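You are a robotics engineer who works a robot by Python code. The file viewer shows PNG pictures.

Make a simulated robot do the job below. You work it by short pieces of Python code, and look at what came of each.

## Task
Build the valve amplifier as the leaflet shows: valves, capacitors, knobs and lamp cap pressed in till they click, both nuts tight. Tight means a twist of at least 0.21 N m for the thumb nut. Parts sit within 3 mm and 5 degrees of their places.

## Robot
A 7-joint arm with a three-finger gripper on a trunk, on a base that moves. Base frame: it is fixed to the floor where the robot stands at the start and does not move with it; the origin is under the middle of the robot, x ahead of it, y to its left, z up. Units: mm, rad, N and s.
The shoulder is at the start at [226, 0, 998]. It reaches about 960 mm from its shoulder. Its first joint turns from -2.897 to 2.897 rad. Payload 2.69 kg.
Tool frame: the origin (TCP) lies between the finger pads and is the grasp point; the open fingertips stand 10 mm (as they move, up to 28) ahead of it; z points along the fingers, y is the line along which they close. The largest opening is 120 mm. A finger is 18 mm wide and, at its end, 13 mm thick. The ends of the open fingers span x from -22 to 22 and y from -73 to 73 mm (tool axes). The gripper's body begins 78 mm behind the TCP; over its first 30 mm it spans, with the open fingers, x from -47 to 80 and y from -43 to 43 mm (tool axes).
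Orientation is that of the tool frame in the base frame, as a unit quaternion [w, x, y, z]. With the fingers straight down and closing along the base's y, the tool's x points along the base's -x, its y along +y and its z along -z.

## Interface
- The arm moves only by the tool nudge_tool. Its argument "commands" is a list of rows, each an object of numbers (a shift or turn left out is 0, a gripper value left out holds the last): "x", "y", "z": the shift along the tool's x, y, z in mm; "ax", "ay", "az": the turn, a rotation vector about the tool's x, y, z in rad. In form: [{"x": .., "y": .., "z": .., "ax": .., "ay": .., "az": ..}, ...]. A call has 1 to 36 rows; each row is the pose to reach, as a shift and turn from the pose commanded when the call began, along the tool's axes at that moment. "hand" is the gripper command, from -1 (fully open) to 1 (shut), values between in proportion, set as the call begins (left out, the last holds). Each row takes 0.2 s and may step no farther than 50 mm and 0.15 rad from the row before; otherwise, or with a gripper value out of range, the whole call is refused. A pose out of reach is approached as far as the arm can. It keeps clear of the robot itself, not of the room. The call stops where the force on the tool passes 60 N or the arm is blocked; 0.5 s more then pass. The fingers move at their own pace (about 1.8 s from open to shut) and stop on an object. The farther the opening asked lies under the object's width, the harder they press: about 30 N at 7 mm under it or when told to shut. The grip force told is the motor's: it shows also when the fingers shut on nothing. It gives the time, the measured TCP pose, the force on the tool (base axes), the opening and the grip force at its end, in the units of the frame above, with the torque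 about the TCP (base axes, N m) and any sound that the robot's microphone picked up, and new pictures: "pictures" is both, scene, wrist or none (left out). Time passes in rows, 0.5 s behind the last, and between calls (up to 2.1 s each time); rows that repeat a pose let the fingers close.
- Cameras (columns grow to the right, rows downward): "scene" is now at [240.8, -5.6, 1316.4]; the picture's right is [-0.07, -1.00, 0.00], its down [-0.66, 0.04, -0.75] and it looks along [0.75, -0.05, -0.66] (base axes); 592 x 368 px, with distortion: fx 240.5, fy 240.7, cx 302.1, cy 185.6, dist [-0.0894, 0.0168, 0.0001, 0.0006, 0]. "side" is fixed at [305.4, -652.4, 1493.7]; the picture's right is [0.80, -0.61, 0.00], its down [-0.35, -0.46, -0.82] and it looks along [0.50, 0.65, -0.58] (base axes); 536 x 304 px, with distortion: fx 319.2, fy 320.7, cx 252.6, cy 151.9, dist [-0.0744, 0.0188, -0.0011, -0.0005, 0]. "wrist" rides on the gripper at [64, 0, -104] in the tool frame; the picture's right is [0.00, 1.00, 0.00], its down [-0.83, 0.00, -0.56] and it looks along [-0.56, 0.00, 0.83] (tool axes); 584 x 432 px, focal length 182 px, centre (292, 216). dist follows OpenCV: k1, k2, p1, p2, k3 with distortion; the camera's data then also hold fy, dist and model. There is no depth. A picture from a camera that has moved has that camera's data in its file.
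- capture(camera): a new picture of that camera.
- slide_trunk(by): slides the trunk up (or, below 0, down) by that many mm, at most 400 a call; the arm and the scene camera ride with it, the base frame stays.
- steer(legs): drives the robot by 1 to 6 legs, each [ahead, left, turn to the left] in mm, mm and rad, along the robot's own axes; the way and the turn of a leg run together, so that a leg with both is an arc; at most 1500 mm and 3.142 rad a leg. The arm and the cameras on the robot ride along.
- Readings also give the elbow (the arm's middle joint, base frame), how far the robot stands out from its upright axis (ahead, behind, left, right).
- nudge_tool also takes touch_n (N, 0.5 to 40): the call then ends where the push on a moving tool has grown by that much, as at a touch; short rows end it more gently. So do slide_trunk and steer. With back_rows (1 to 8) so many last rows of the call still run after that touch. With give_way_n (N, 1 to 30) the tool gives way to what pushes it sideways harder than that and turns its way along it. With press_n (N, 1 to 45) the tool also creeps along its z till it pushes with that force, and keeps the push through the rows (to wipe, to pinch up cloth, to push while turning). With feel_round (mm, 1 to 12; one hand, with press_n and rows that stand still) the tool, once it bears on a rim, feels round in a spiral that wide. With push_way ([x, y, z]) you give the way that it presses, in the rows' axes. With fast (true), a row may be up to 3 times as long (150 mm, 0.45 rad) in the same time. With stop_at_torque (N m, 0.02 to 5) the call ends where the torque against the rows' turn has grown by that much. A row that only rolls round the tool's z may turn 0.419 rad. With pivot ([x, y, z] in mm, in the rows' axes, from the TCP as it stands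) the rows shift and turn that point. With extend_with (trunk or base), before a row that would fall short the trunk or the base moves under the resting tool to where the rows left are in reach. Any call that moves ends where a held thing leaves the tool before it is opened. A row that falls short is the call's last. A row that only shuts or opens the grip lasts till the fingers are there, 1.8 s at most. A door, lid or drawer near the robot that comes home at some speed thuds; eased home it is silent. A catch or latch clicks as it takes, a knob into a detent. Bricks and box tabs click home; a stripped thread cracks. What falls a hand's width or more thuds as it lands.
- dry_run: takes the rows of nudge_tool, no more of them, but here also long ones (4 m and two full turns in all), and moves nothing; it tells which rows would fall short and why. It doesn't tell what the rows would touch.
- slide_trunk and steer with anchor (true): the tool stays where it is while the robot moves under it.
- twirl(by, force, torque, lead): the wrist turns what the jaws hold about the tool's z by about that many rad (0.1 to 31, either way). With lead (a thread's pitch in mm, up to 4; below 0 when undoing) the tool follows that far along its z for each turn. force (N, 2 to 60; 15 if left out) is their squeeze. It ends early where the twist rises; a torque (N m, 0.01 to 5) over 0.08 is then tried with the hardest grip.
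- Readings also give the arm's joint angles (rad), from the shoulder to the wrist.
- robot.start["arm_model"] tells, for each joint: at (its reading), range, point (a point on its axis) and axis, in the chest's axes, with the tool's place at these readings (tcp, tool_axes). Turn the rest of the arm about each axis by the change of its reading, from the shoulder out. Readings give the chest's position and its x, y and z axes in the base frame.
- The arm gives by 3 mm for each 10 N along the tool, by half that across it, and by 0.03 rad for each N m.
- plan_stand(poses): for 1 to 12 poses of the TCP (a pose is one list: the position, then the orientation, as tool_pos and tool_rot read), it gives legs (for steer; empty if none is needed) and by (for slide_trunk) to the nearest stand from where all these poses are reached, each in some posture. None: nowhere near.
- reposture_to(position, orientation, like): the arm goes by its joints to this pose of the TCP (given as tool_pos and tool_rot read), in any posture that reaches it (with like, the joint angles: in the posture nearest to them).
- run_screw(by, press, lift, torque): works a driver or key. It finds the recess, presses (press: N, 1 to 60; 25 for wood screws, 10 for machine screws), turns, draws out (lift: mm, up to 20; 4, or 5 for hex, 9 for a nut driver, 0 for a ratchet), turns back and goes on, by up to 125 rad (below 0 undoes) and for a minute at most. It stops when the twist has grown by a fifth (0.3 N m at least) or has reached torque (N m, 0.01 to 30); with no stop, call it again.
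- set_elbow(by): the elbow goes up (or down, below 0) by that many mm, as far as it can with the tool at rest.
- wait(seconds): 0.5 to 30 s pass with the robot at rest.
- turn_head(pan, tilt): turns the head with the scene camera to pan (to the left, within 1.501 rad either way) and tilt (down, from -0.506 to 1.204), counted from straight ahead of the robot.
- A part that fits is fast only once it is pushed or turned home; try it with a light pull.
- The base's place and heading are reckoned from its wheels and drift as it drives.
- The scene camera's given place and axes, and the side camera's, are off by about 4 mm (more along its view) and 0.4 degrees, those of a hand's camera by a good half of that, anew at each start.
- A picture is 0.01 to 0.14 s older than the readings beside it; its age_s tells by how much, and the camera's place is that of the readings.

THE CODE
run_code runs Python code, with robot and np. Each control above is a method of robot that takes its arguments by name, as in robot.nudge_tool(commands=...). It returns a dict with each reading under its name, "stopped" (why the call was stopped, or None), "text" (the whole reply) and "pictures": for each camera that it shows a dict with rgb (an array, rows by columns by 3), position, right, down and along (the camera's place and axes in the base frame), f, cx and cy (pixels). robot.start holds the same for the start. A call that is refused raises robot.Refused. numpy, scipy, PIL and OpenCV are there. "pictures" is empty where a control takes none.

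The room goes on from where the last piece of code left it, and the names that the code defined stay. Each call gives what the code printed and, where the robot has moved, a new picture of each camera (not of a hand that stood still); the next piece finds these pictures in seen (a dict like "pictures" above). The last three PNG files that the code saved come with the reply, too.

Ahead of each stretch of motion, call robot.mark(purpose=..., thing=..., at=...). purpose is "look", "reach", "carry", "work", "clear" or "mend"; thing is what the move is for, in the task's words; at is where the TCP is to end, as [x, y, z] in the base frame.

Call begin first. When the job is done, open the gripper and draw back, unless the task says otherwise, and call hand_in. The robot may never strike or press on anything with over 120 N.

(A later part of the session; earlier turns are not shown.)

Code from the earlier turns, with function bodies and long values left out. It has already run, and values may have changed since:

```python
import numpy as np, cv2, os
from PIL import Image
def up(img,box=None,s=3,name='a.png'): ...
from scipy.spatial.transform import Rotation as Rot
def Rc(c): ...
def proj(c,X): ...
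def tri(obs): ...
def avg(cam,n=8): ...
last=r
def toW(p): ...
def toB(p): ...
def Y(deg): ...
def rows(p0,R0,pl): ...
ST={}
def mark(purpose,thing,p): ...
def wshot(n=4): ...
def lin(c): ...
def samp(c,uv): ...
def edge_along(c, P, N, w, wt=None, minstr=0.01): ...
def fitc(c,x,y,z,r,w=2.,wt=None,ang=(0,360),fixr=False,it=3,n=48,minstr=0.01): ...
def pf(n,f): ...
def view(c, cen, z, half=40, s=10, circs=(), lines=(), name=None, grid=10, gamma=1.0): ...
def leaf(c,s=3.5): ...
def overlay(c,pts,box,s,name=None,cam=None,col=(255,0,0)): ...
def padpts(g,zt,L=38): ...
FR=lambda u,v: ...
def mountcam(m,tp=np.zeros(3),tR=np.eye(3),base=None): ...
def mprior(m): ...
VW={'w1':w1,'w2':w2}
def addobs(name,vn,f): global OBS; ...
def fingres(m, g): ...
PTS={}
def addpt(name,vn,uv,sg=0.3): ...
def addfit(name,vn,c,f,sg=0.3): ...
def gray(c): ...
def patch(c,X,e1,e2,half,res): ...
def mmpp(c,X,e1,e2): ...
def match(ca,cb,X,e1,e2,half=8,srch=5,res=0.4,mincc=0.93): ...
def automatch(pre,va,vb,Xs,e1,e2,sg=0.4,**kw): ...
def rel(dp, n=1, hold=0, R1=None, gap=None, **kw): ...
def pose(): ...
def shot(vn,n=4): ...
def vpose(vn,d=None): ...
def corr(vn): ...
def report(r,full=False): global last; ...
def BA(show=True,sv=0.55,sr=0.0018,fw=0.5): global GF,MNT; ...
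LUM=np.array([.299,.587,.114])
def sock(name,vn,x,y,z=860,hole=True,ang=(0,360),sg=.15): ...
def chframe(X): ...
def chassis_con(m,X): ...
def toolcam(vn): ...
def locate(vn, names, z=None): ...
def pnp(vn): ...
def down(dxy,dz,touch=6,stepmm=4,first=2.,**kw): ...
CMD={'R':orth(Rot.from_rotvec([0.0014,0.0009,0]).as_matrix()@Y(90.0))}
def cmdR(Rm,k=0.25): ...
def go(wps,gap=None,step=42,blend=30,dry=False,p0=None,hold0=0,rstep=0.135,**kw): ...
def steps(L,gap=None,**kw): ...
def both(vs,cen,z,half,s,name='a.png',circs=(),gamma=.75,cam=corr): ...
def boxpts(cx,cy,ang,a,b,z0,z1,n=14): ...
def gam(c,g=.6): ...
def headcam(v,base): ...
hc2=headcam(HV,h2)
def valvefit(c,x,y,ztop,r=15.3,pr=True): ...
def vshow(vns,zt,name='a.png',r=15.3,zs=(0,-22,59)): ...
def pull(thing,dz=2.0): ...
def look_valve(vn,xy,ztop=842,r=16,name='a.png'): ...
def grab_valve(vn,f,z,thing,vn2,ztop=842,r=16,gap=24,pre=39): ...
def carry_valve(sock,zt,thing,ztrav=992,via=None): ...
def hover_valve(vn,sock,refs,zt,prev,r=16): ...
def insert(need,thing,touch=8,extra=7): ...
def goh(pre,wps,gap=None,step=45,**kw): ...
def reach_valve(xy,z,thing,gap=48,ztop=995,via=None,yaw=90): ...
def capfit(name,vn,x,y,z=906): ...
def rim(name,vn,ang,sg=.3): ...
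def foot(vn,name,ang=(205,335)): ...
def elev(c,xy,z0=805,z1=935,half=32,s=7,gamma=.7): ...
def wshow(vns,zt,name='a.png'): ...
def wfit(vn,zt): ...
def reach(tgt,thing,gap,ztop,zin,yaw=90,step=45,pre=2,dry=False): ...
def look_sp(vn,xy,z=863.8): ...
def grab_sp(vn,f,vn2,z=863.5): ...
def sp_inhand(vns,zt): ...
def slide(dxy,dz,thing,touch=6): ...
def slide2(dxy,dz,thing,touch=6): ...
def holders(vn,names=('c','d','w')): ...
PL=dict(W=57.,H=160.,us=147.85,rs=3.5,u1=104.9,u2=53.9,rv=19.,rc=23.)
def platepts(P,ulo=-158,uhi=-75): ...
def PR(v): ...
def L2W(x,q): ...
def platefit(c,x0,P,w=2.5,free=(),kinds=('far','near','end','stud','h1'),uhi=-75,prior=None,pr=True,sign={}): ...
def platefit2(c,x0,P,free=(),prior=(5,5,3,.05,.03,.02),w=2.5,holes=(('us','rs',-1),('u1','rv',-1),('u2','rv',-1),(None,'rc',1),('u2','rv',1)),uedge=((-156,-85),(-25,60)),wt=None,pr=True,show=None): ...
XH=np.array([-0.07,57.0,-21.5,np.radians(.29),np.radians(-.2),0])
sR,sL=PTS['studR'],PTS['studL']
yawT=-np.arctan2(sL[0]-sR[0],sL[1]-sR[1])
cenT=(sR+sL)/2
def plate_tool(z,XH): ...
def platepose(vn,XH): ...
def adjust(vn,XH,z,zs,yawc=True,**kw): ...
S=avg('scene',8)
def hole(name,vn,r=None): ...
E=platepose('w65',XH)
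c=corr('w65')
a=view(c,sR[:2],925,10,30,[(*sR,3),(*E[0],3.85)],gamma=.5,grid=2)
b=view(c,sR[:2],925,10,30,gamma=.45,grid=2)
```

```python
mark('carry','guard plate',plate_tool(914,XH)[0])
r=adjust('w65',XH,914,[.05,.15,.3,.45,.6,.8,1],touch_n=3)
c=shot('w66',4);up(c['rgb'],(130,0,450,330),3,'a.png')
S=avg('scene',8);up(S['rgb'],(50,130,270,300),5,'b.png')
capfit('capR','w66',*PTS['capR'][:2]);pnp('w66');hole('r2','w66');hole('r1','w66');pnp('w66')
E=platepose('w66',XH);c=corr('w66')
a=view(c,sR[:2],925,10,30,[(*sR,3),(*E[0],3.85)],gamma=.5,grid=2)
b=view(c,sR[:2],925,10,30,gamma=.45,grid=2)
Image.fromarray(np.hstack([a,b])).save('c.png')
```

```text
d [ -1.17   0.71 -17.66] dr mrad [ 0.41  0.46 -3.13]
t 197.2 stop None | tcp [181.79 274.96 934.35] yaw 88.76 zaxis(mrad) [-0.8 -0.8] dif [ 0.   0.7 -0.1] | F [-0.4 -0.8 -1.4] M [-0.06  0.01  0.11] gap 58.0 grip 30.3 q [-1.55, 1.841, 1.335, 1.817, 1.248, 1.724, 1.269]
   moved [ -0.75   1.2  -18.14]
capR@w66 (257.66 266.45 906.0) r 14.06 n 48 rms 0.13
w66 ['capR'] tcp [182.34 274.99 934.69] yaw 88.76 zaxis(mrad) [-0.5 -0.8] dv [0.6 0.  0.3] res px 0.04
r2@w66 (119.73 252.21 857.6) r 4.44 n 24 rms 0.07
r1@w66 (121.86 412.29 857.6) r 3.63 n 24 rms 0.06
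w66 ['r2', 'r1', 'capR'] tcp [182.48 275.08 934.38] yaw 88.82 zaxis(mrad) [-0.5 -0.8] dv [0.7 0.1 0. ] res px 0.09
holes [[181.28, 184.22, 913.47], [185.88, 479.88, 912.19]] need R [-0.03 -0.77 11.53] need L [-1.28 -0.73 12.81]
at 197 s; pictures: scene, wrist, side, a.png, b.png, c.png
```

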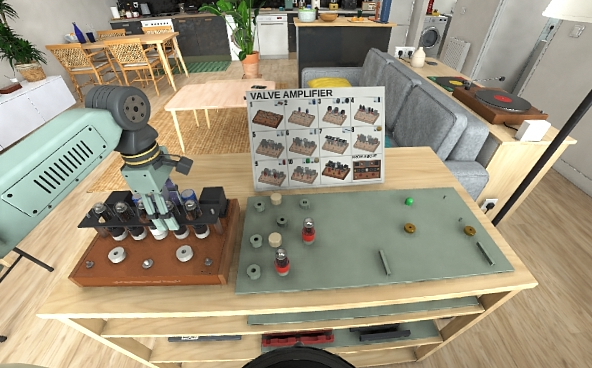

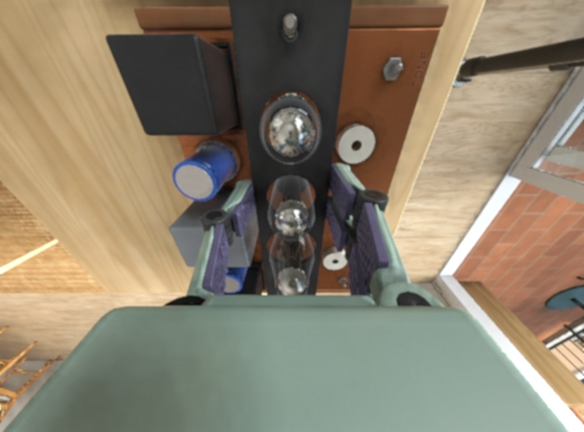

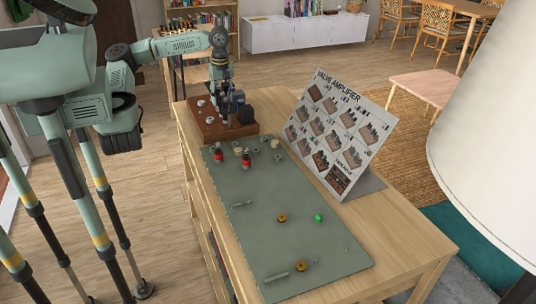

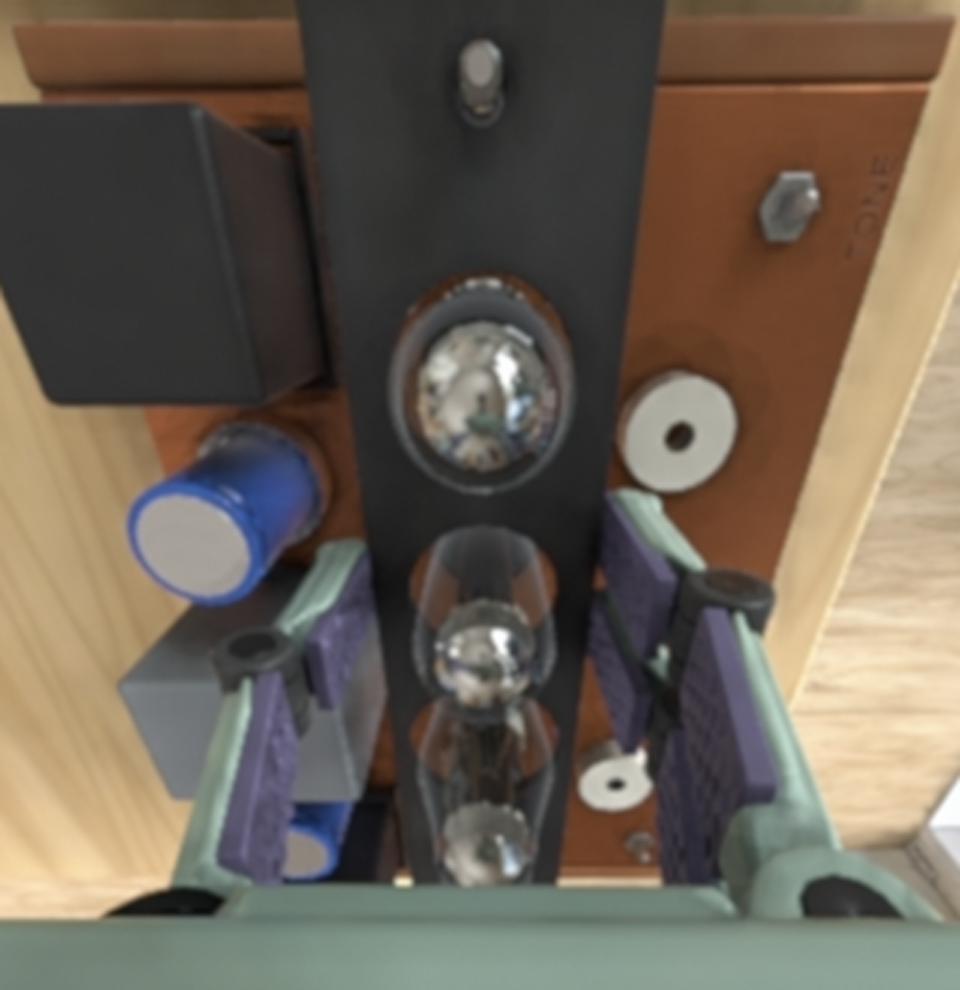

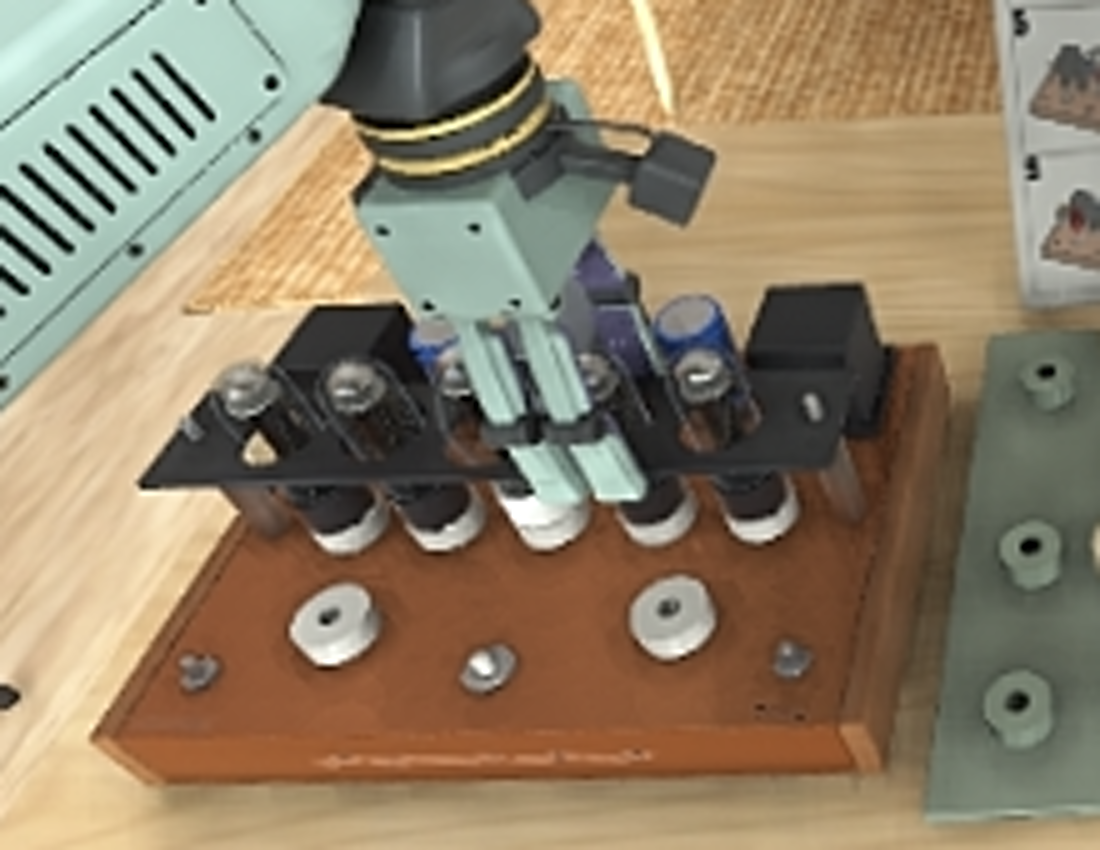

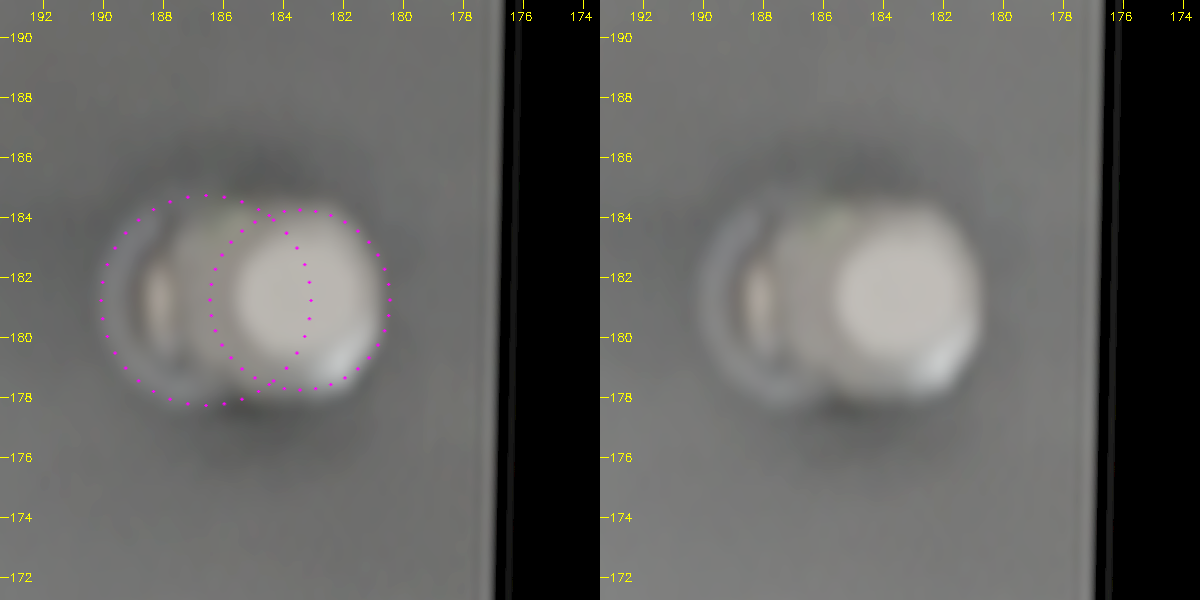

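```python
mark('carry','guard plate',plate_tool(904.5,XH)[0])
p,R=vpose('w66');tg,RT=plate_tool(902,XH);d=tg-p;dr=Rot.from_matrix(RT@R.T).as_rotvec();print(d,dr*1000)
d[:2]*=.8;dr*=.8
p0=pose()[0];R0=CMD['R'];R1=Rot.from_rotvec(dr).as_matrix()@R0
pl=[(p0+[d[0],d[1],d[2]*f],R1) for f in[.04,.12,.25,.4,.55,.7,.85,1]]
r=robot.nudge_tool(commands=rows(p0,R0,pl),touch_n=3);report(r);CMD['R']=R1;cmdR(ST['R'],.1);print('   moved',ST['p']-p0)
c=shot('w67',4);up(c['rgb'],(130,0,450,330),3,'a.png')
S=avg('scene',8);up(S['rgb'],(50,130,270,300),5,'b.png')
capfit('capR','w67',*PTS['capR'][:2]);pnp('w67');hole('r2','w67');hole('r1','w67');pnp('w67')
E=platepose('w67',XH);c=corr('w67')
x,P=platefit2(toolcam('w67'),XH,PL,holes=(),uedge=((-140,-85),),prior=(5,.1,.2,.05,.02,.002),wt=(1,0,0))
```

```text
[ -0.42  -0.85 -11.08] [ 4.34 -0.55  4.23]
t 198.9 stop stopped in row 6: the force on the tool changed by as much as was asked; the commanded pose now lies on the row's line, as far along as the tool got | tcp [180.89 275.16 931.21] yaw 88.87 zaxis(mrad) [1.4 1.7] dif [0.4 0.8 0.6] | F [-0.4  0.4  0.6] M [-0.21 -0.02  0.  ] gap 58.0 grip 29.7 q [-1.553, 1.838, 1.337, 1.824, 1.253, 1.719, 1.265]
    stopped in row 6: the force on the tool changed by as much as was asked; the commanded pose now lies on the row's line, as far along as the tool got
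   moved [-0.9   0.2  -3.14]
capR@w67 (257.52 266.63 906.0) r 14.03 n 48 rms 0.13
w67 ['capR'] tcp [181.58 275.03 931.57] yaw 88.87 zaxis(mrad) [1.7 1.7] dv [ 0.7 -0.1  0.4] res px 0.05
r2@w67 (120.09 252.32 857.6) r 4.43 n 24 rms 0.07
r1@w67 (121.78 412.46 857.6) r 3.60 n 24 rms 0.04
w67 ['r2', 'r1', 'capR'] tcp [181.52 275.   931.52] yaw 88.88 zaxis(mrad) [2.1 0.3] dv [ 0.6 -0.2  0.3] res px 0.11
holes [[180.46, 184.16, 910.5], [184.77, 479.83, 909.58]] need R [ 0.79 -0.71 14.5 ] need L [-0.17 -0.68 15.42]
plate [ -2.26  57.   -21.52] ang deg [ 1.41 -1.48  0.  ] {} {-2: (14, 0.05, 0.53), -1: (12, 0.03, 0.27)}
at 199 s; pictures: scene, wrist, side, a.png, b.png
```

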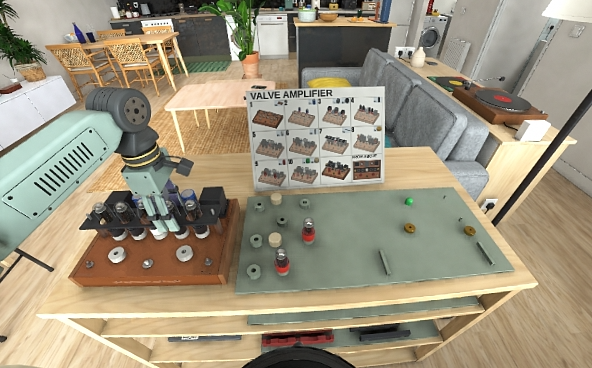

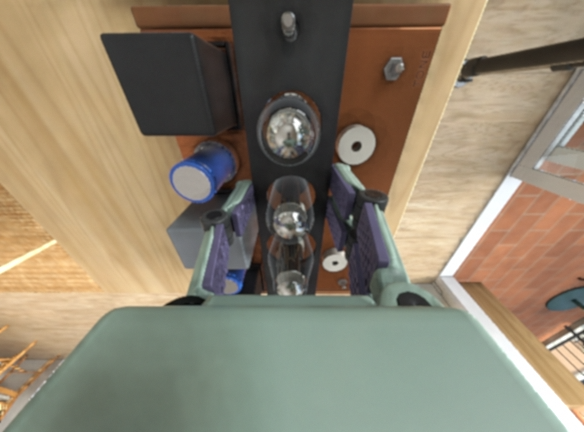

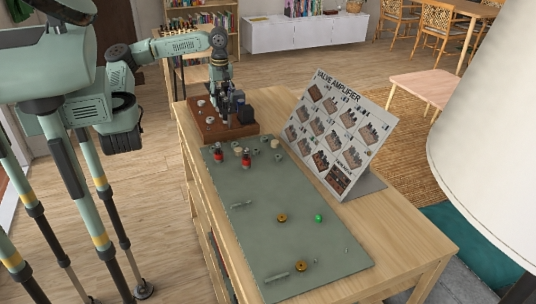

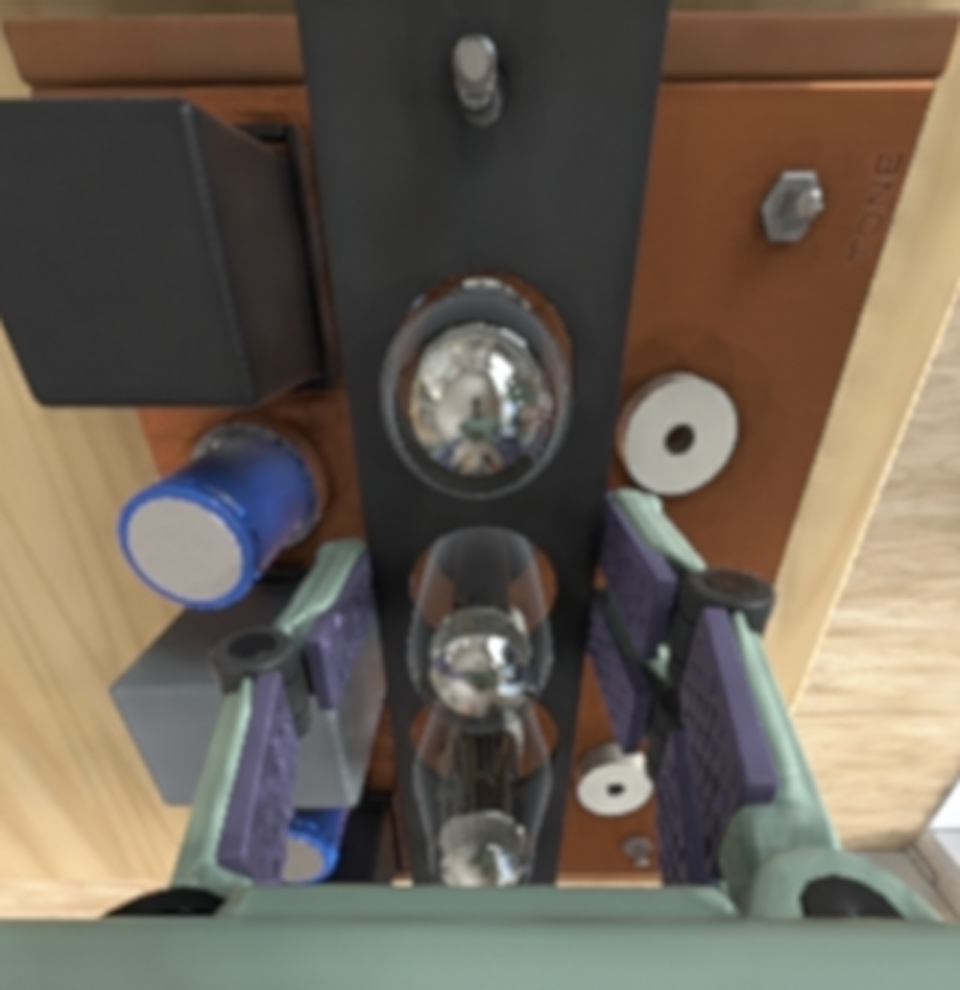

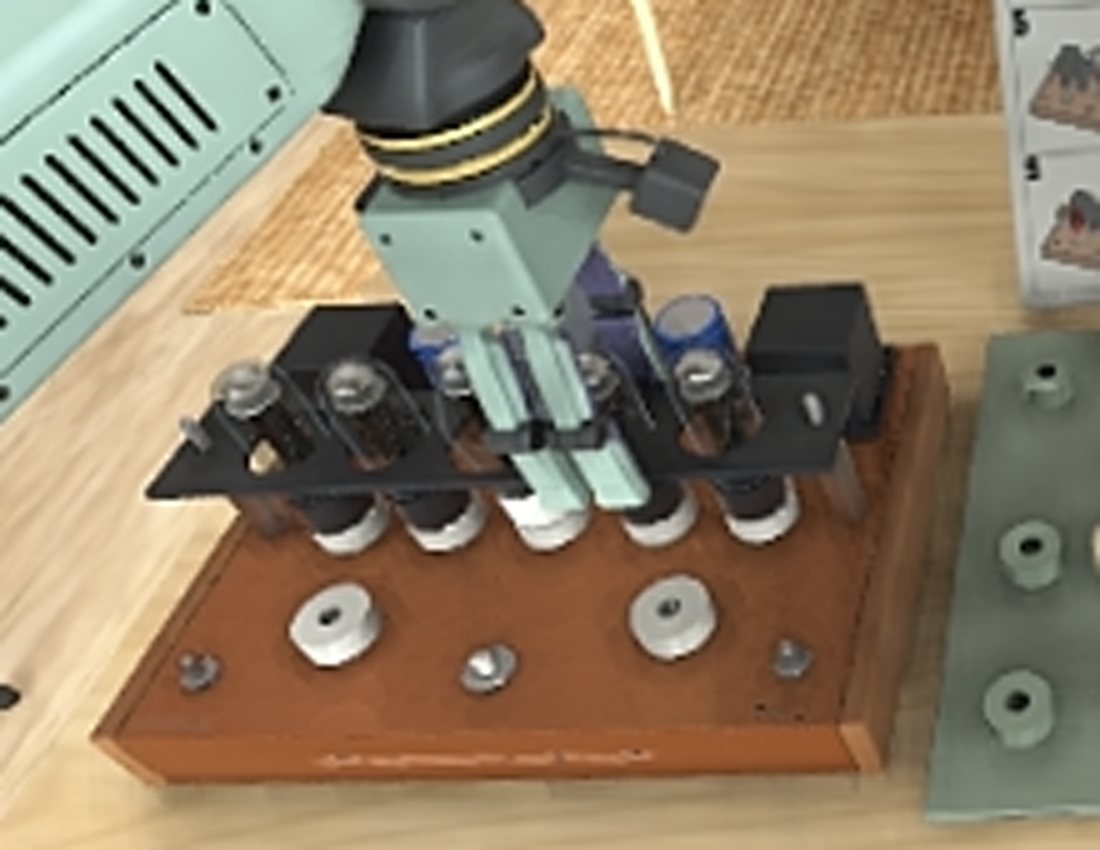

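```python
mark('carry','guard plate',plate_tool(904.5,XH)[0])
r=steps([(.5,-.6,.3),(.7,-.8,0),(.7,-.8,-1.5),(.7,-.8,-3),(.7,-.8,-4.5),(.7,-.8,-6),(.7,-.8,-7.5),(.7,-.8,-9),(.7,-.8,-10.5)],touch_n=4.5)
c=shot('w68',4);up(c['rgb'],(130,0,450,330),3,'a.png')
S=avg('scene',8);up(S['rgb'],(50,130,270,300),5,'b.png')
capfit('capR','w68',*PTS['capR'][:2]);pnp('w68');hole('r2','w68');hole('r1','w68');pnp('w68')
E=platepose('w68',XH);c=corr('w68')
```

```text
t 200.9 stop stopped in row 8: the force on the tool changed by as much as was asked; the commanded pose now lies on the row's line, as far along as the tool got | tcp [181.97 273.55 927.39] yaw 88.88 zaxis(mrad) [ 1.8 17.1] dif [ 1.6 -0.1 -0.2] | F [-0.5 -1.2  0.6] M [0.31 0.02 0.08] gap 58.0 grip 29.7 q [-1.552, 1.838, 1.346, 1.836, 1.265, 1.714, 1.255]
    stopped in row 8: the force on the tool changed by as much as was asked; the commanded pose now lies on the row's line, as far along as the tool got
    moved [ 1.08 -1.6  -3.82]
capR@w68 (257.91 266.03 906.0) r 14.02 n 48 rms 0.14
w68 ['capR'] tcp [182.27 273.98 927.78] yaw 88.89 zaxis(mrad) [ 2.  17.2] dv [0.3 0.4 0.4] res px 0.04
r2@w68 (120.31 252.31 857.6) r 4.44 n 24 rms 0.05
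r1@w68 (122.03 412.33 857.6) r 3.59 n 24 rms 0.09
w68 ['r2', 'r1', 'capR'] tcp [182.09 273.89 927.91] yaw 88.90 zaxis(mrad) [ 2.1 15.8] dv [0.1 0.3 0.5] res px 0.12
holes [[181.06, 183.39, 905.49], [185.25, 479.03, 909.15]] need R [ 0.19  0.06 19.51] need L [-0.65  0.12 15.85]
at 201 s; pictures: scene, wrist, side, a.png, b.png
```

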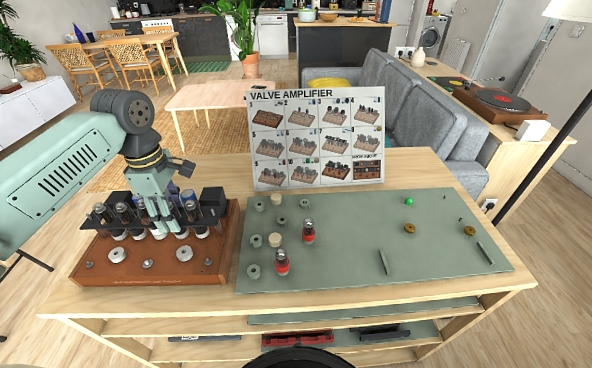

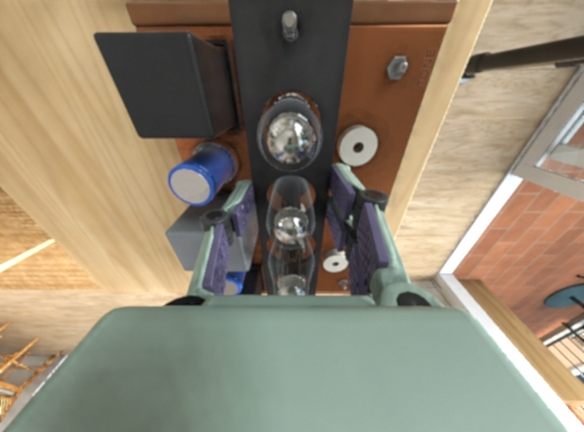

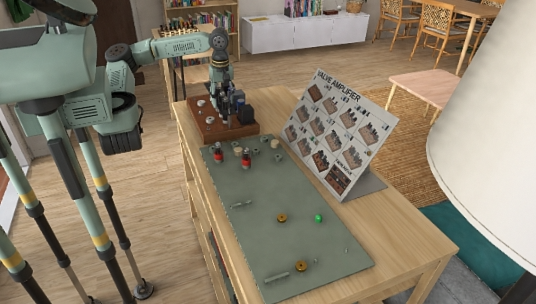

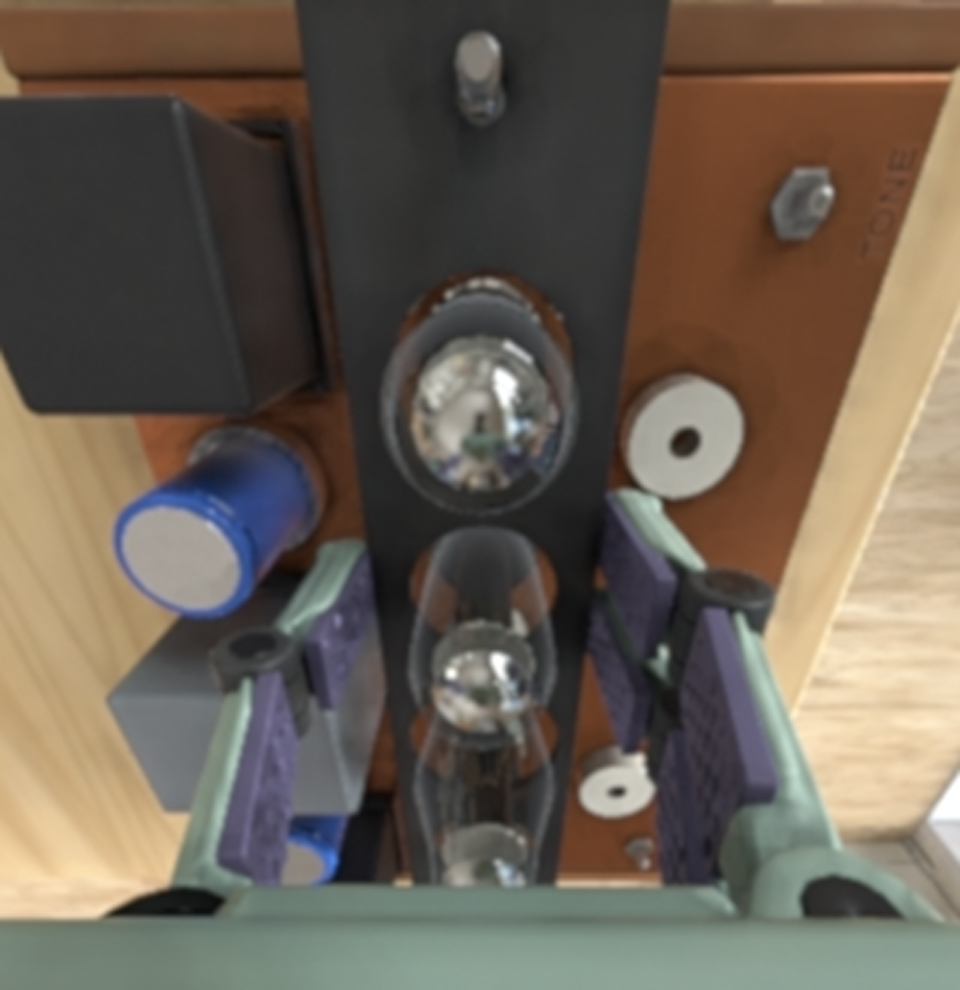

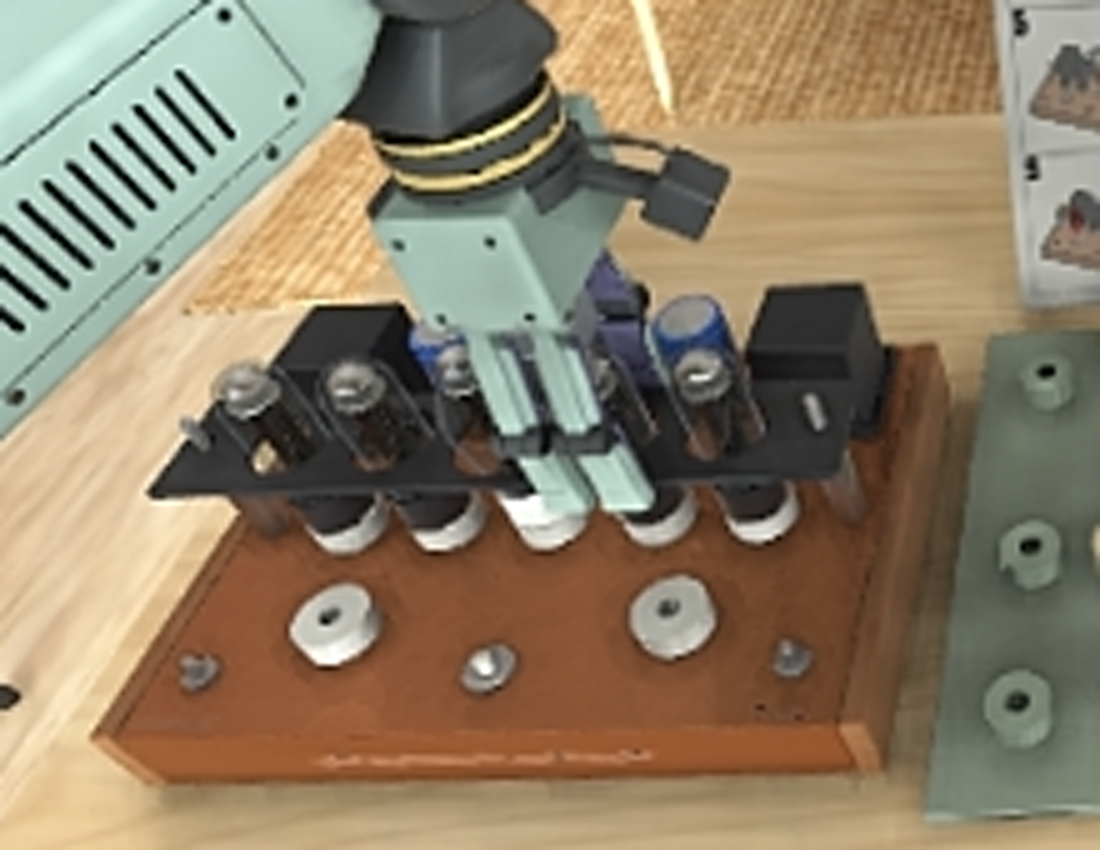

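```python
print([k for k in hc2.keys()], hc2['position'], toW(S['position']), last.get('trunk travel'))
def headcam(S,refs=('r1','r2')):
    c={k:v for k,v in hc2.items() if k not in('lin','gray','f32','rgb')};c['rgb']=S['rgb'];c['f32']=S['f32'];lin(c);gray(c)
    return c
h=headcam(S)
for n in('r1','r2'):
    P_=PTS[n];f=fitc(h,*P_,4,4,LUM,n=24);f=fitc(h,f['x'],f['y'],P_[2],f['r'],3,LUM,n=24);pf(n,f);print(proj(h,[f['x'],f['y'],f['z']])-proj(h,P_))
A=PR([yawT,0,0])
pts=[]
for z in(905,912):
    for u in np.arange(-160,161,10.): pts.append([*(cenT+u*A[:,0]-28.8*A[:,1])[:2],z])
pts+= [PTS['r1'],PTS['r2'],sR,sL]
overlay(h,np.array(pts),(70,200,230,265),10,'a.png');
```

```text
['position', 'right', 'down', 'along', 'f', 'cx', 'cy', 'fy', 'dist', 'model', 'age_s', 'rgb', 'std', 'f32', 'W'] [-187.13    9.73 1315.31] [-191.13    6.77 1317.5 ] None
r1 (123.34 412.27 857.6) r 4.49 n 21 rms 0.19
[[ 0.13 -0.56]]
r2 (121.11 252.32 857.6) r 4.91 n 22 rms 0.18
[[ 0.07 -0.41]]
at 201 s; pictures: a.png
```

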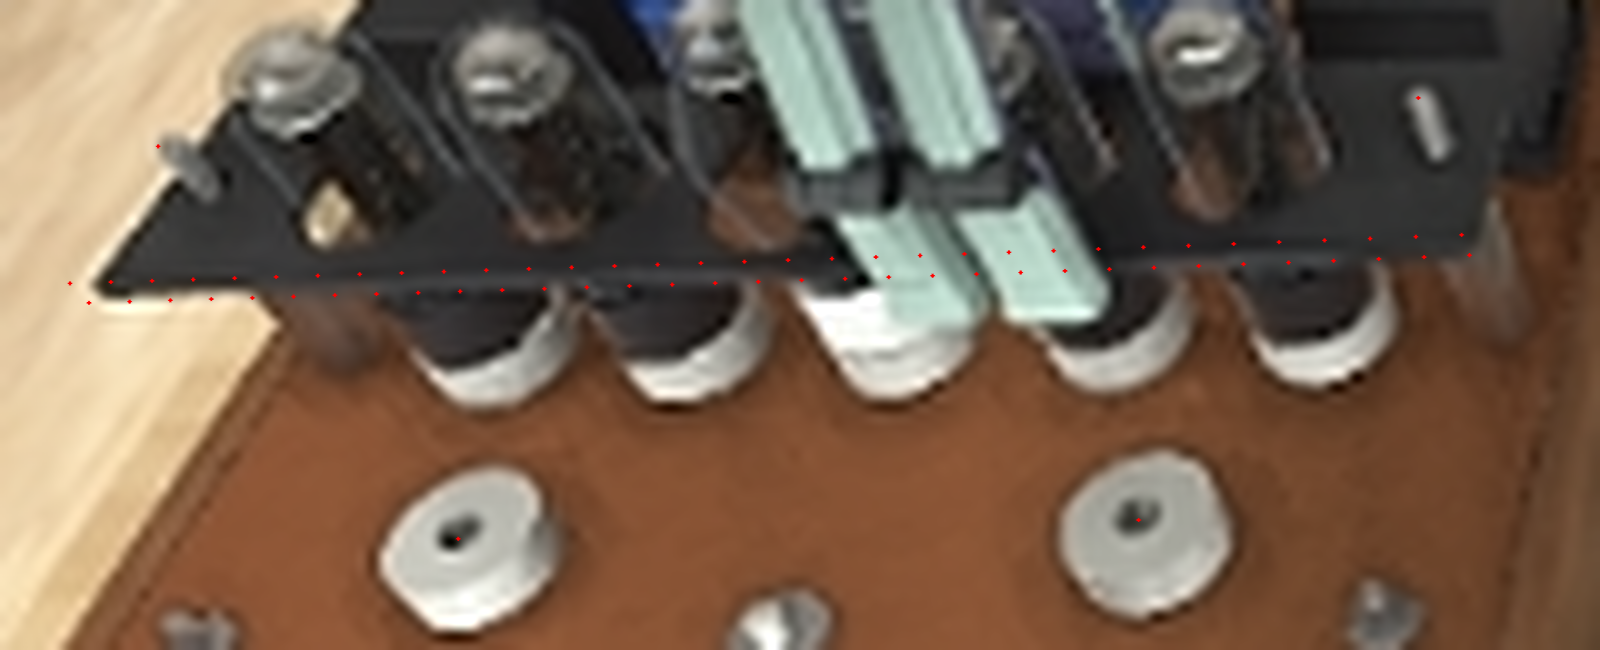

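```python
S=avg('scene',16);h=headcam(S)
def edgez(h,us,z0=904,wt=(1,0,0),v=-28.8):
    out=[]
    for u in us:
        P_=np.r_[(cenT+u*A[:,0]+v*A[:,1])[:2],z0];e=edge_along(h,[P_],[np.array([0,0,-1.])],9,wt,minstr=.003)
        if len(e):
            zz=np.arange(890,920,.05);uv=proj(h,np.c_[np.tile(P_[:2],(len(zz),1)),zz]);out.append((u,zz[np.argmin(np.linalg.norm(uv-e[0],axis=1))]))
    return np.array(out)
E_=edgez(h,np.r_[np.arange(-158,-125,3.),np.arange(-90,-80,3.),np.arange(-20,0,4.),np.arange(20,30,4.),np.arange(108,156,4.)]);print(E_.round(1).tolist())
for n in('r1','r2'):
    P_=PTS[n];f=fitc(h,*P_,17,3,(0,0,-1),n=32,ang=(-70,70),fixr=True);pf(n,f);print(proj(h,[f['x'],f['y'],f['z']])-proj(h,P_))
print(proj(h,[[155,470,903],[155,470,904],[152,180,903],[152,180,904]]))
c=corr('w68');a=view(c,sR[:2],905,12,30,[(*sR,3),(*sR[:2],905,3.85)],gamma=.5,grid=2);b=view(c,sR[:2],905,12,30,gamma=.5,grid=2)
Image.fromarray(np.hstack([a,b])).save('c.png')
```

```text
[[-158.0, 904.1], [-155.0, 903.7], [-152.0, 903.5], [-149.0, 903.9], [-146.0, 903.8], [-143.0, 902.8], [-140.0, 904.2], [-137.0, 904.0], [-134.0, 908.5], [-131.0, 908.3], [-128.0, 908.2], [-90.0, 908.3], [-87.0, 908.1], [-84.0, 908.1], [-81.0, 898.1], [-20.0, 899.6], [-16.0, 898.1], [-12.0, 897.9], [-8.0, 904.5], [-4.0, 908.7], [20.0, 910.5], [24.0, 910.9], [28.0, 911.0], [108.0, 906.6], [112.0, 907.5], [116.0, 909.4], [120.0, 907.8], [124.0, 907.8], [128.0, 907.2], [132.0, 907.6], [136.0, 906.4], [140.0, 906.4], [144.0, 906.3], [148.0, 906.4], [152.0, 905.7]]
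r1 (123.66 412.09 857.6) r 17.00 n 32 rms 0.18
[[ 0.27 -0.68]]
r2 (120.76 252.64 857.6) r 17.00 n 29 rms 0.20
[[-0.11 -0.27]]
[[ 87.55 230.31]
 [ 87.3  230.04]
 [212.86 225.91]
 [212.74 225.62]]
at 201 s; pictures: c.png
```

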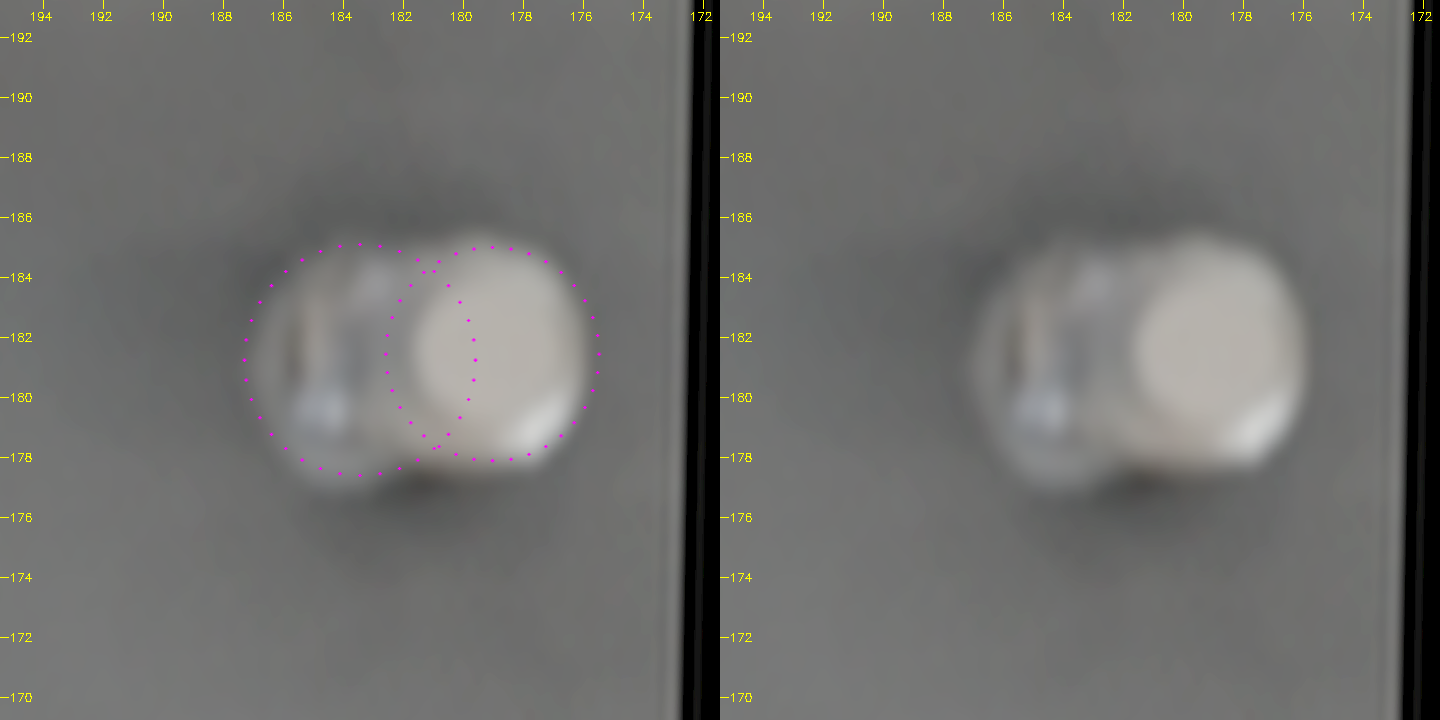

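```python
N1=np.array([177.0,-302.3,819.3])
for v in('w60','w61','w62','w63'):
    c=corr(v);f=fitc(c,*N1,2.8,2,(1,0,0),n=20);pf(v,f)
Image.fromarray(np.hstack([elev(corr(v),N1[:2],795,845,24,9) for v in('w60','w62','w63')])).save('a.png')
ok=[]
for v in VW:
    try:
        c=corr(v)
    except Exception as e: continue
    for nm,X in(('n1',N1),('n2',[154.5,-462,819.3])):
        Yc=(np.array(X)-c['position'])@Rc(c).T;uv=proj(c,X)[0]
        if Yc[2]>0 and 10<uv[0]<574 and 10<uv[1]<290: ok.append((nm,v,int(np.linalg.norm(Yc)),uv.round().tolist()))
print(ok)
```

```text
w60 (178.42 -301.65 819.3) r 2.87 n 17 rms 0.12
w61 (179.37 -301.44 819.3) r 2.90 n 20 rms 0.20
w62 (179.35 -301.46 819.3) r 2.90 n 20 rms 0.19
w63 (178.75 -302.28 819.3) r 2.66 n 19 rms 0.19
[('n1', 'w1', 489, [281.0, 231.0]), ('n2', 'w1', 509, [219.0, 224.0]), ('n1', 'w2', 269, [402.0, 43.0]), ('n1', 'w10', 205, [450.0, 169.0]), ('n1', 'w11', 206, [450.0, 170.0]), ('n1', 'w15', 212, [520.0, 43.0]), ('n1', 'w16', 213, [519.0, 48.0]), ('n1', 'w19', 229, [426.0, 230.0]), ('n1', 'w20', 230, [427.0, 230.0]), ('n1', 'w23', 190, [346.0, 225.0]), ('n2', 'w23', 156, [211.0, 70.0]), ('n1', 'w24', 190, [347.0, 224.0]), ('n2', 'w24', 155, [212.0, 67.0]), ('n2', 'w50', 213, [440.0, 185.0]), ('n2', 'w51', 209, [442.0, 184.0]), ('n2', 'w55', 169, [341.0, 184.0]), ('n2', 'w56', 168, [341.0, 181.0]), ('n1', 'w60', 178, [182.0, 140.0]), ('n1', 'w61', 152, [162.0, 150.0]), ('n1', 'w62', 152, [162.0, 150.0]), ('n1', 'w63', 228, [214.0, 123.0])]
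at 201 s; pictures: a.png
```

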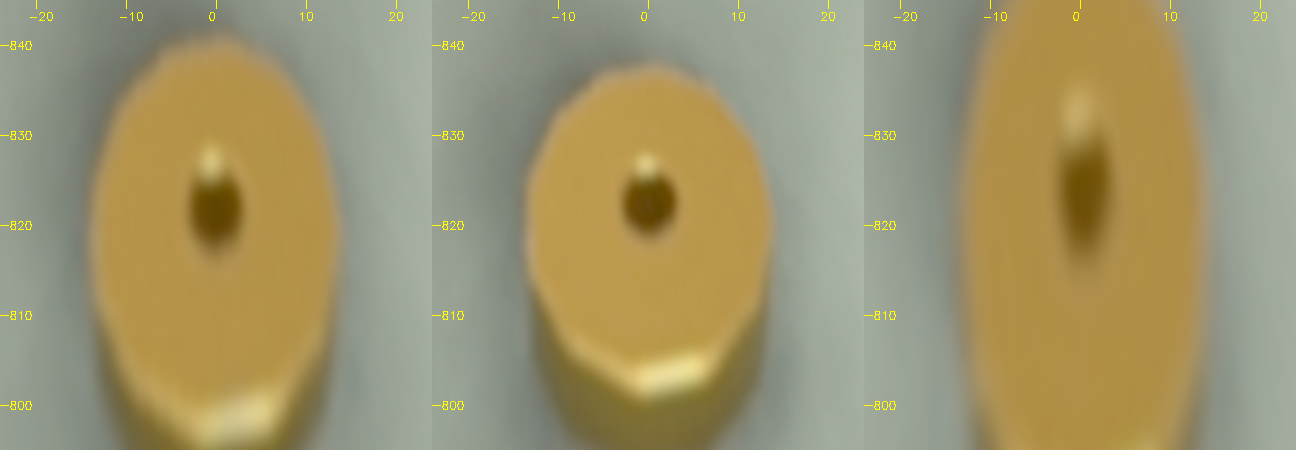

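```python
def ortho_set(vs,cen,z,half=22,s=9,circs=()): return np.hstack([view(corr(v),cen,z,half,s,circs,gamma=.8) for v in vs])
a=ortho_set(['w10','w23','w60','w62'],(177,-302),820)
b=ortho_set(['w23','w50','w55','w56'],(154.5,-462),820)
Image.fromarray(np.vstack([a,b])).save('a.png')
WB=(1,0,-1.3)
for nm,X,vs in(('n1',N1,['w2','w10','w15','w19','w23','w60','w62','w63']),('n2',np.array([154.5,-462,819.3]),['w23','w24','w50','w55','w56'])):
    ob=[]
    for v in vs:
        c=corr(v);f=fitc(c,*X,2.8,2.4,(1,0,0),n=20);f=fitc(c,f['x'],f['y'],X[2],2.9,1.5,(1,0,0),n=20);pf(nm+v,f);ob.append((c,proj(c,[f['x'],f['y'],f['z']])[0]))
    print(tri(ob))
```

```text
n1w2 (177.44 -301.80 819.3) r 3.08 n 20 rms 0.11
n1w10 (177.76 -301.42 819.3) r 2.94 n 20 rms 0.18
n1w15 (177.51 -302.67 819.3) r 3.28 n 18 rms 0.10
n1w19 (177.92 -301.63 819.3) r 2.48 n 20 rms 0.16
n1w23 (177.90 -301.75 819.3) r 1.55 n 14 rms 0.22
n1w60 (178.41 -301.68 819.3) r 2.85 n 20 rms 0.21
n1w62 (179.37 -301.45 819.3) r 2.90 n 20 rms 0.20
n1w63 (178.75 -302.29 819.3) r 2.67 n 20 rms 0.20
(array([ 178.12, -301.95,  820.04]), [array([-0.26, -0.38]), array([ 0.5 , -0.31]), array([-0.24, -0.33]), array([0.22, 0.29]), array([-0.13,  0.47]), array([-0.22, -0.11]), array([ 0.91, -0.42]), array([0.44, 0.45])])
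n2w23 (154.09 -463.74 819.3) r 2.90 n 20 rms 0.07
n2w24 (154.98 -463.63 819.3) r 2.90 n 20 rms 0.06
n2w50 (153.87 -463.19 819.3) r 2.78 n 20 rms 0.09
n2w55 (154.17 -463.70 819.3) r 3.13 n 7 rms 0.22
n2w56 (155.24 -462.62 819.3) r 2.71 n 20 rms 0.08
(array([ 154.61, -463.45,  819.87]), [array([-0.31,  1.09]), array([ 0.18, -0.44]), array([-0.27, -0.01]), array([-0.4 ,  0.52]), array([ 1.01, -0.63])])
at 201 s; pictures: a.png
```

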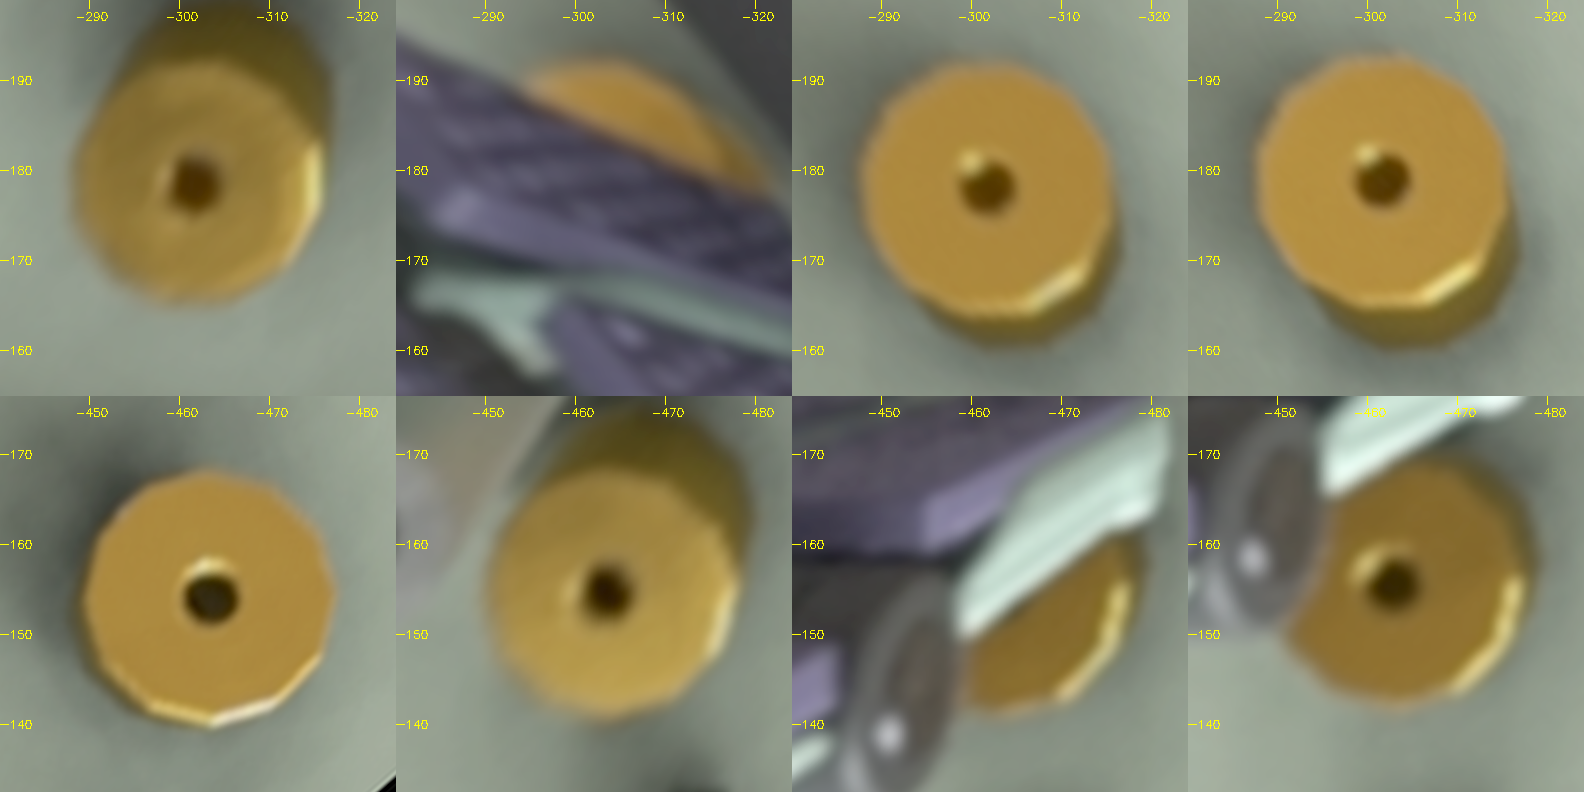

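```python
N1=np.array([178.1,-301.8,820.]);N2=np.array([154.4,-463.5,820.])
p0=pose()[0]
mark('clear','guard plate',p0+[0,0,35])
r=steps([(0,0,0),(0,0,0),(0,0,8),(0,0,22)],gap=67)
c=shot('w69',4);S=avg('scene',12);up(S['rgb'],(50,130,270,300),5,'b.png')
h=headcam(S);print(edgez(h,np.r_[np.arange(-158,-136,3.),np.arange(132,156,4.)]).round(1).tolist())
for n in('r1','r2'):
    P_=PTS[n];f=fitc(h,*P_,17,3,(0,0,-1),n=32,ang=(-70,70),fixr=True);print(proj(h,[f['x'],f['y'],f['z']])-proj(h,P_))
```

```text
t 202.3 stop None | tcp [181.6  273.99 949.3 ] yaw 88.82 zaxis(mrad) [3.2 8.4] dif [-0.  -0.8  0.8] | F [-0.1 -1.2 -0.2] M [-0.04  0.02 -0.01] gap 67.2 grip 0.1 q [-1.548, 1.862, 1.311, 1.805, 1.23, 1.745, 1.267]
    moved [-0.37  0.44 21.91]
[[-158.0, 903.5], [-155.0, 903.4], [-152.0, 903.6], [-149.0, 903.8], [-146.0, 903.4], [-143.0, 903.1], [-140.0, 904.7], [-137.0, 897.3], [132.0, 907.7], [136.0, 906.5], [140.0, 906.4], [144.0, 906.3], [148.0, 906.4], [152.0, 905.7]]
[[ 0.31 -0.65]]
[[-0.09 -0.3 ]]
at 202 s; pictures: scene, wrist, side, b.png
```

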